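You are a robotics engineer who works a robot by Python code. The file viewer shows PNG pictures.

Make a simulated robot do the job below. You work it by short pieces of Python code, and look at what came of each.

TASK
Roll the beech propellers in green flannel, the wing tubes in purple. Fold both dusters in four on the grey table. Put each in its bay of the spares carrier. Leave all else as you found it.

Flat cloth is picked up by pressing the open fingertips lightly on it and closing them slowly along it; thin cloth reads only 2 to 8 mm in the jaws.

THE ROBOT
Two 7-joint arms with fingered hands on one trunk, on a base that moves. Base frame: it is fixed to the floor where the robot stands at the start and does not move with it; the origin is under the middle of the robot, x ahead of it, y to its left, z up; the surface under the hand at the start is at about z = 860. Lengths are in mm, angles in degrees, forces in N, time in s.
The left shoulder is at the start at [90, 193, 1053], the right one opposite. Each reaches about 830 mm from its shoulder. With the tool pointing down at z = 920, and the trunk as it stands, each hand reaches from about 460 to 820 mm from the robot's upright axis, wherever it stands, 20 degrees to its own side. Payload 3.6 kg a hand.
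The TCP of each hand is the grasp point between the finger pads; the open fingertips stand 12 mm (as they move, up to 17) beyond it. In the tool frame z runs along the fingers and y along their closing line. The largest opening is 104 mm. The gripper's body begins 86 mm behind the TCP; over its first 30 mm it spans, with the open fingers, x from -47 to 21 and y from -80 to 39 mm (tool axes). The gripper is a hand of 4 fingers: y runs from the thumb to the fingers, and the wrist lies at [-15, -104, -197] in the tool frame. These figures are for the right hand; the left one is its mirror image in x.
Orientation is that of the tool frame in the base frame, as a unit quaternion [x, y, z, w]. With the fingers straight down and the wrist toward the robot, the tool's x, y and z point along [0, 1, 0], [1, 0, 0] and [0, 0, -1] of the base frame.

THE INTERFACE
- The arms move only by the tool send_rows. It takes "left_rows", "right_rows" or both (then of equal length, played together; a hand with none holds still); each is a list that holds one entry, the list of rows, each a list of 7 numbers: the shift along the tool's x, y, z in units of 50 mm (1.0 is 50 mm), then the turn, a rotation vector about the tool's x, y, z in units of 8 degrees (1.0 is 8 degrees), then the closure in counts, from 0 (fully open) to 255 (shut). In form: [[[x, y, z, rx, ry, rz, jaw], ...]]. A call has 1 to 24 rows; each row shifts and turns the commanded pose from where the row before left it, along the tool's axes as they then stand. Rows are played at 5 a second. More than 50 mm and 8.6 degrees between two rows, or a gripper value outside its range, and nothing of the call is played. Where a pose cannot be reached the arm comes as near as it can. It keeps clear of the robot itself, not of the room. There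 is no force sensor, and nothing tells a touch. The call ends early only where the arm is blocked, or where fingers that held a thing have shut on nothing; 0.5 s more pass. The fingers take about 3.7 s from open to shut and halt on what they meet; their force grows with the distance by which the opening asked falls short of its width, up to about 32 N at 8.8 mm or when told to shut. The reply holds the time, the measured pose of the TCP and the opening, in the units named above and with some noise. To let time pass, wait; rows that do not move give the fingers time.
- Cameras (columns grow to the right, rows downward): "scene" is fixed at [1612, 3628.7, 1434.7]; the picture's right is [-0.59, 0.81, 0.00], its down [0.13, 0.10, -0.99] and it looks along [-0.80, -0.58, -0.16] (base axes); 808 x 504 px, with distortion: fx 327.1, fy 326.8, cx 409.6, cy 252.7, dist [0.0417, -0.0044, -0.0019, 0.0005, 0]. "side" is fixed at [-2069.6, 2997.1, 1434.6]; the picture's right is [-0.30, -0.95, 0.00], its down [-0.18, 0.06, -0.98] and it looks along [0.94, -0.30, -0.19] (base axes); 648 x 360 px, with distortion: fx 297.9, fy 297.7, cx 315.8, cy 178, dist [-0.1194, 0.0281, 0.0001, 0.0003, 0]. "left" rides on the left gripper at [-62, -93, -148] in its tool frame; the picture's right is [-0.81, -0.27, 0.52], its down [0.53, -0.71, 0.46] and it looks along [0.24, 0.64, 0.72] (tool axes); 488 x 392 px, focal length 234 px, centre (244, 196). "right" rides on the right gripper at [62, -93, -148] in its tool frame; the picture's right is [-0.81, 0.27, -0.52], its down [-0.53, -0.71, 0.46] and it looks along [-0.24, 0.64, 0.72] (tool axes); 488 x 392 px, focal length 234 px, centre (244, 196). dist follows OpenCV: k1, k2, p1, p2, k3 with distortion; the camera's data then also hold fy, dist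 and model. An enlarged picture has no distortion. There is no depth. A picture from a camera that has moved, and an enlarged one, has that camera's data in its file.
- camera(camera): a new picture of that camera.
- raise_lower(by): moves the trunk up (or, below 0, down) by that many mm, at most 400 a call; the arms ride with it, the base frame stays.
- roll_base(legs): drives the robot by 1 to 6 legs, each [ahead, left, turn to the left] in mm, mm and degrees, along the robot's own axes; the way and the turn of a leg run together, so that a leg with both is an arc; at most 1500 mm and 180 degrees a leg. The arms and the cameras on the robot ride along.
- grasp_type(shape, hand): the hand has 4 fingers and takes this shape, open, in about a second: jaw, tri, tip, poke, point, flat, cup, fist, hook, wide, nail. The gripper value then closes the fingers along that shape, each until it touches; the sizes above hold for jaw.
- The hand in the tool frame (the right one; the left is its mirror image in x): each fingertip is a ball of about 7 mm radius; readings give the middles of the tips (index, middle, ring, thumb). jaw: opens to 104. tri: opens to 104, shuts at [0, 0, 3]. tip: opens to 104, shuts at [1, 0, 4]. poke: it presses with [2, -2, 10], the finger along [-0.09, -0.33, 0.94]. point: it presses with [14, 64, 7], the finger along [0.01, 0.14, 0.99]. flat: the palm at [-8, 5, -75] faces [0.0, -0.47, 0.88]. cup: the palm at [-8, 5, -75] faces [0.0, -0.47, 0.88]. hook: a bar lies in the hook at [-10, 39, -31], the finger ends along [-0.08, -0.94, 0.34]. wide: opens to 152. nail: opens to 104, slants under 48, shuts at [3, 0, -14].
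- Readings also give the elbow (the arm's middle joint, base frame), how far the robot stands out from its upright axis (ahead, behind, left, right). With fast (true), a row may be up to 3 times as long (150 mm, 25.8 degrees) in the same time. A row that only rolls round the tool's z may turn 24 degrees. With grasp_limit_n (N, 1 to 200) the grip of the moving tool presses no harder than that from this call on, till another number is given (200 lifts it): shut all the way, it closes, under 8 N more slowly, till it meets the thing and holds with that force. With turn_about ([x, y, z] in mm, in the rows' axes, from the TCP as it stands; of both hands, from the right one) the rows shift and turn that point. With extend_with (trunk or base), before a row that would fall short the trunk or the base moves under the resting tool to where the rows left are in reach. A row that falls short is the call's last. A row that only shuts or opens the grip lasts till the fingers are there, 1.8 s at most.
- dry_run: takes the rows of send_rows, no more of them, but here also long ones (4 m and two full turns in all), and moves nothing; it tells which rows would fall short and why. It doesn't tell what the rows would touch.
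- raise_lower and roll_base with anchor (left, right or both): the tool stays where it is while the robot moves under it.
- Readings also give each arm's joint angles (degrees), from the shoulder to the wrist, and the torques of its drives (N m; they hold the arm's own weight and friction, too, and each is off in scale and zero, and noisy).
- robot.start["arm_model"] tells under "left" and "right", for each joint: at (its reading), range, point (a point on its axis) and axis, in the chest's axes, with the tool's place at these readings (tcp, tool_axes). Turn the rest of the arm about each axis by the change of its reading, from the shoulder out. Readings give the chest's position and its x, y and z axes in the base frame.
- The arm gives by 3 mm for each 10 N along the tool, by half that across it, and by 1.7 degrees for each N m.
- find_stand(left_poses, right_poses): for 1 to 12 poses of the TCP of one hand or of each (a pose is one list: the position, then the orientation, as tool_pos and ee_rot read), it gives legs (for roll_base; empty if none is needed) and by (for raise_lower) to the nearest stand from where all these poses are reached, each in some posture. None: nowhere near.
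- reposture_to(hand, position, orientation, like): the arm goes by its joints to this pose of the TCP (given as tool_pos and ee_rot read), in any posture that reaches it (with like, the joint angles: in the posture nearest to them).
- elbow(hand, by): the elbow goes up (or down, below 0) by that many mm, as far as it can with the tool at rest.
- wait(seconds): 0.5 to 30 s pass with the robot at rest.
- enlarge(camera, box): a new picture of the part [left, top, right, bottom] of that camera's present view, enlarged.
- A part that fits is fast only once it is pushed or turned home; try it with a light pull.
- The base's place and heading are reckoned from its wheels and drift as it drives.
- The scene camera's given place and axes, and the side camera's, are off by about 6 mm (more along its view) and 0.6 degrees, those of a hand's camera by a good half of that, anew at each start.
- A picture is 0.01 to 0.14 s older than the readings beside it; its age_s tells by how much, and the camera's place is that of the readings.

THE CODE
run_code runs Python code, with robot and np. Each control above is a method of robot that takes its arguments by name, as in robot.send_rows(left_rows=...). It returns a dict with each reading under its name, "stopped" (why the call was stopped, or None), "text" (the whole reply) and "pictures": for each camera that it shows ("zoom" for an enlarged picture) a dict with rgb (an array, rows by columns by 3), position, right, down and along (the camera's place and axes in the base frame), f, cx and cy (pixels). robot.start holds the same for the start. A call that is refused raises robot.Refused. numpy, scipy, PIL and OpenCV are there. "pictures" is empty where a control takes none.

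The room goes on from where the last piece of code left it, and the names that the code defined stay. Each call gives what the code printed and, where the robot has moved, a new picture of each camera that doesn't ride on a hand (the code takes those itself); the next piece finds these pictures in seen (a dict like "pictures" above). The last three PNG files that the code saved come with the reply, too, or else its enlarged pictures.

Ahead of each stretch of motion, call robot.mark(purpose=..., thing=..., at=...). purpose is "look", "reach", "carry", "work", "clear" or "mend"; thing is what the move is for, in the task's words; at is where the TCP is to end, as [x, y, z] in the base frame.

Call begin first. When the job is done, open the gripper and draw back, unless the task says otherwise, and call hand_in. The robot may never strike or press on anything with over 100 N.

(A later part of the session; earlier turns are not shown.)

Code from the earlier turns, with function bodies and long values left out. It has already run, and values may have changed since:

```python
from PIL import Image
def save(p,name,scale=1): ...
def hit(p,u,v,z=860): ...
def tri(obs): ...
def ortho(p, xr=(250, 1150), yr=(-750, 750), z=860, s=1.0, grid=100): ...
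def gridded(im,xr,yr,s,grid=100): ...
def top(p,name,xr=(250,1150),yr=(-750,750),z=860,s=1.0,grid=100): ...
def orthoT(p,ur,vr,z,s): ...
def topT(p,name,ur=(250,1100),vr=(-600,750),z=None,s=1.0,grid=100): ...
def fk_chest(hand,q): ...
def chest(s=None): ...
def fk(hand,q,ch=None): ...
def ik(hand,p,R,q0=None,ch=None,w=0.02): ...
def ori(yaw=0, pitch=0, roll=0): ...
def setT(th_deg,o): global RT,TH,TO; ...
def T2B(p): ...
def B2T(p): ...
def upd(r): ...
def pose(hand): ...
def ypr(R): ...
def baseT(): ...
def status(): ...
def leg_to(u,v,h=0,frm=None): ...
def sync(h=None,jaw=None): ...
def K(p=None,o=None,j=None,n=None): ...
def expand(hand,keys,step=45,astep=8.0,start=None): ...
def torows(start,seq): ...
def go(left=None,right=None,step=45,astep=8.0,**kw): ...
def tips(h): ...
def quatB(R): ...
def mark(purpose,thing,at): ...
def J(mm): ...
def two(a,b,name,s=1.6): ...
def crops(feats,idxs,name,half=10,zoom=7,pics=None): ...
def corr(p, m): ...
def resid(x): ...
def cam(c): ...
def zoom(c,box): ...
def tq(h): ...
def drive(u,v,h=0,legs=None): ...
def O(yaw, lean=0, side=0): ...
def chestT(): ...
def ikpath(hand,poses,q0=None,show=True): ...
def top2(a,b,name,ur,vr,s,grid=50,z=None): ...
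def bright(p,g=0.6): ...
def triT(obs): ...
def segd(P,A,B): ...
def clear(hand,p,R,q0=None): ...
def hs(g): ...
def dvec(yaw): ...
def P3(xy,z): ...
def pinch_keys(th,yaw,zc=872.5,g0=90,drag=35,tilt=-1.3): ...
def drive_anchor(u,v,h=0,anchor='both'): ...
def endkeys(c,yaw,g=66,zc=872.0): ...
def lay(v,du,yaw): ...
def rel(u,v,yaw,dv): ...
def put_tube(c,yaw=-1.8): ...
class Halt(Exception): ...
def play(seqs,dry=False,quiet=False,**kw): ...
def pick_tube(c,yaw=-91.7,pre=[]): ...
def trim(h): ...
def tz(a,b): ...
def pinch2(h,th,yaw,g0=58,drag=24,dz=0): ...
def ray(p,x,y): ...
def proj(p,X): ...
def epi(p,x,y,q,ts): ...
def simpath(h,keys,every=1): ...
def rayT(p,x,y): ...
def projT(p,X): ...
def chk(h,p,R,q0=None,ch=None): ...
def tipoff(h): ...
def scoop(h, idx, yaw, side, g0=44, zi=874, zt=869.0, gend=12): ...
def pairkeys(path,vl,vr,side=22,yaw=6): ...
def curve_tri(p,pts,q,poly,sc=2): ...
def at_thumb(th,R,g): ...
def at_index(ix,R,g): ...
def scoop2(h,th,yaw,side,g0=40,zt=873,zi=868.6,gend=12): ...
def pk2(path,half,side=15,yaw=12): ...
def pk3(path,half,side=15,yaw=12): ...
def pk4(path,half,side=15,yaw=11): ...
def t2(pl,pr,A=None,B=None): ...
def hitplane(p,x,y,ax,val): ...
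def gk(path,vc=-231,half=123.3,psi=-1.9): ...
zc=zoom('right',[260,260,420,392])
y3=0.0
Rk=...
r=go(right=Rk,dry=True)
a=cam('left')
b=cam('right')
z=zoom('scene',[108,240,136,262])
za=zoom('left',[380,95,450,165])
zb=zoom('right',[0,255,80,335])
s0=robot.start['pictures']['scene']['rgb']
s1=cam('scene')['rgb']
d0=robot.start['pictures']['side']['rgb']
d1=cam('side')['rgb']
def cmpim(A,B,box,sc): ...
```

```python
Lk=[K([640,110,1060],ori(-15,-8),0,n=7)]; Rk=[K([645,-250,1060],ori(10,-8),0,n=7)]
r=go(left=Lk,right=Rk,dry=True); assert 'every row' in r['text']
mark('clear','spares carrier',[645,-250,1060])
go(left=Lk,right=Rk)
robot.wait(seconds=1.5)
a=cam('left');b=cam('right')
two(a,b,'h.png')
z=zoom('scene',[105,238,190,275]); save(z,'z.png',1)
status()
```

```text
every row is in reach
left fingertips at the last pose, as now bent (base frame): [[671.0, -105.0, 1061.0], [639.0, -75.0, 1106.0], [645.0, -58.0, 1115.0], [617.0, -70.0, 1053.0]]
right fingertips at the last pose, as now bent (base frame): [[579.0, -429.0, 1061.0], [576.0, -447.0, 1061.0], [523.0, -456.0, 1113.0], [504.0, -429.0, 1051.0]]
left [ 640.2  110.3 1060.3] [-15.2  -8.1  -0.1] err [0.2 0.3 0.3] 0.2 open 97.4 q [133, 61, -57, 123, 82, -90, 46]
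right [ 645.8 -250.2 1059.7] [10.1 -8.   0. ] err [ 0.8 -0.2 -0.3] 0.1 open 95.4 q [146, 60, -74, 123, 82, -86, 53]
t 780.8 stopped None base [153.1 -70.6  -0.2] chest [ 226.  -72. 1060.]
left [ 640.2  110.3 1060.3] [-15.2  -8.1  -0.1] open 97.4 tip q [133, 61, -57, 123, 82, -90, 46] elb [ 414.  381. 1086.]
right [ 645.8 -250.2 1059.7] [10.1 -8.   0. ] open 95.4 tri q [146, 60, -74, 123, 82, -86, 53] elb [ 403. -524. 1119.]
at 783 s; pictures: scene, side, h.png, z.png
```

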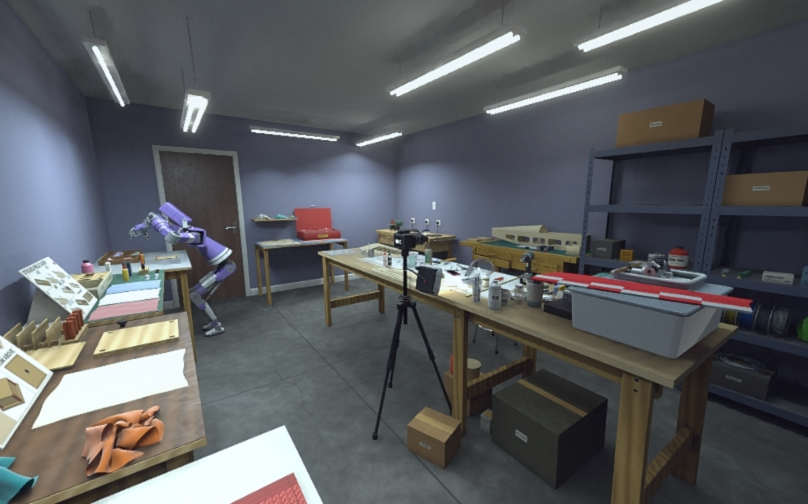

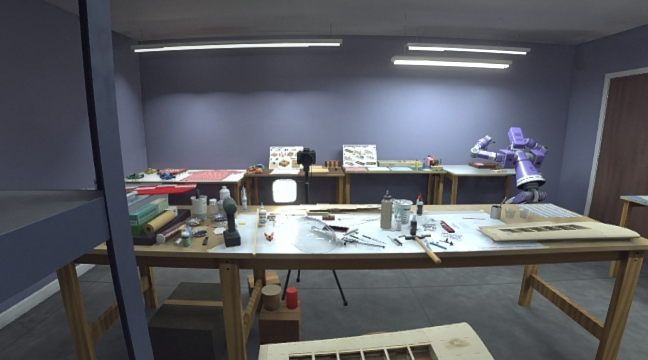

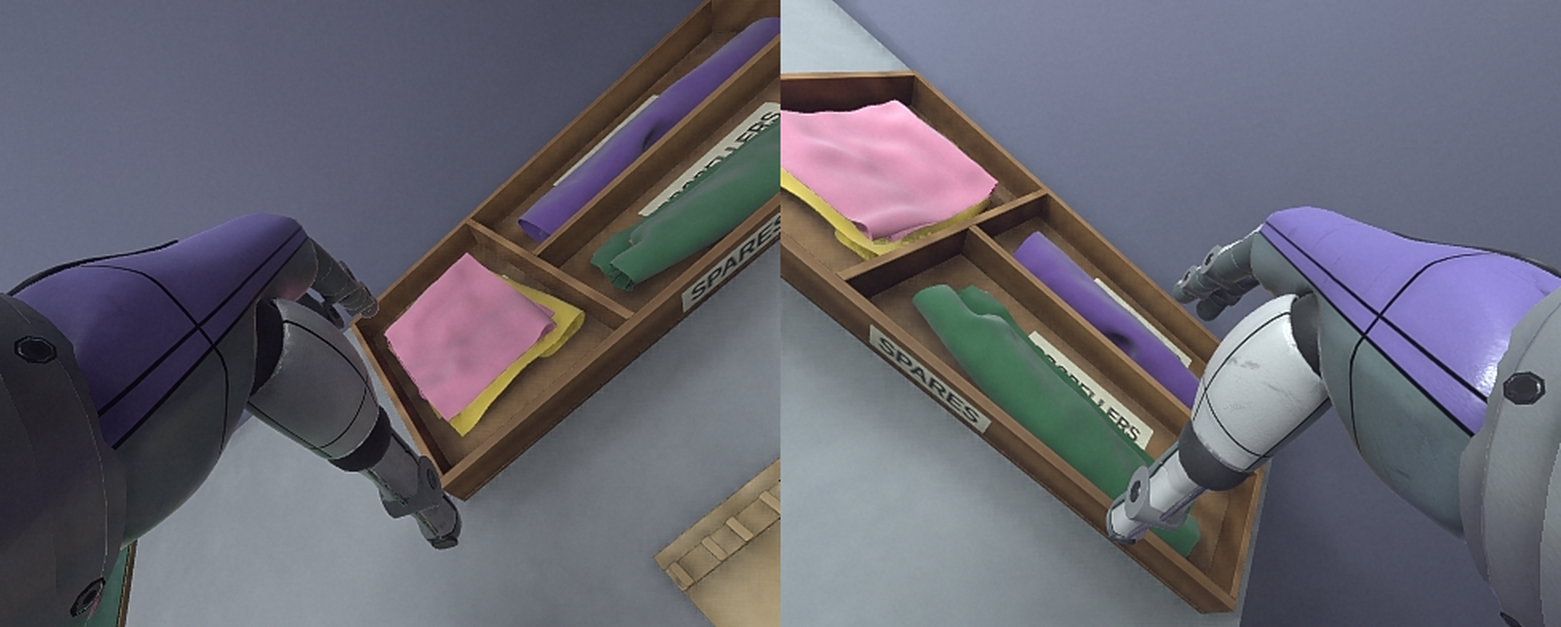

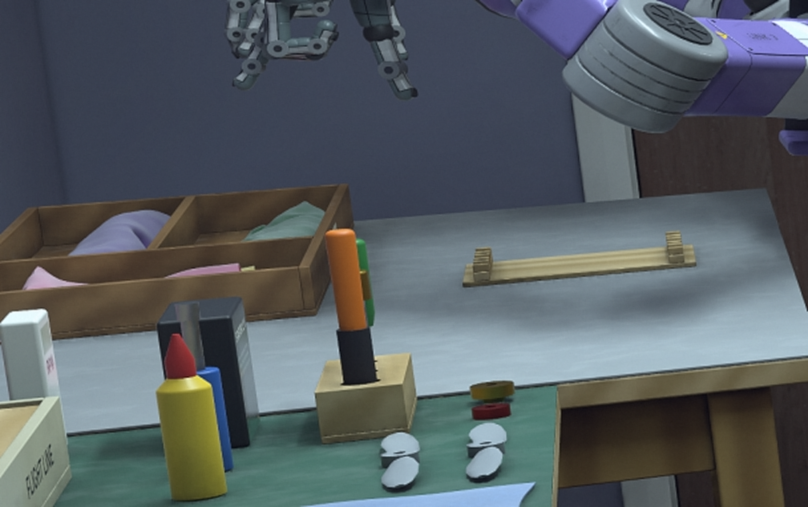

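Request:
hand_in()

```text
Handed in.
```

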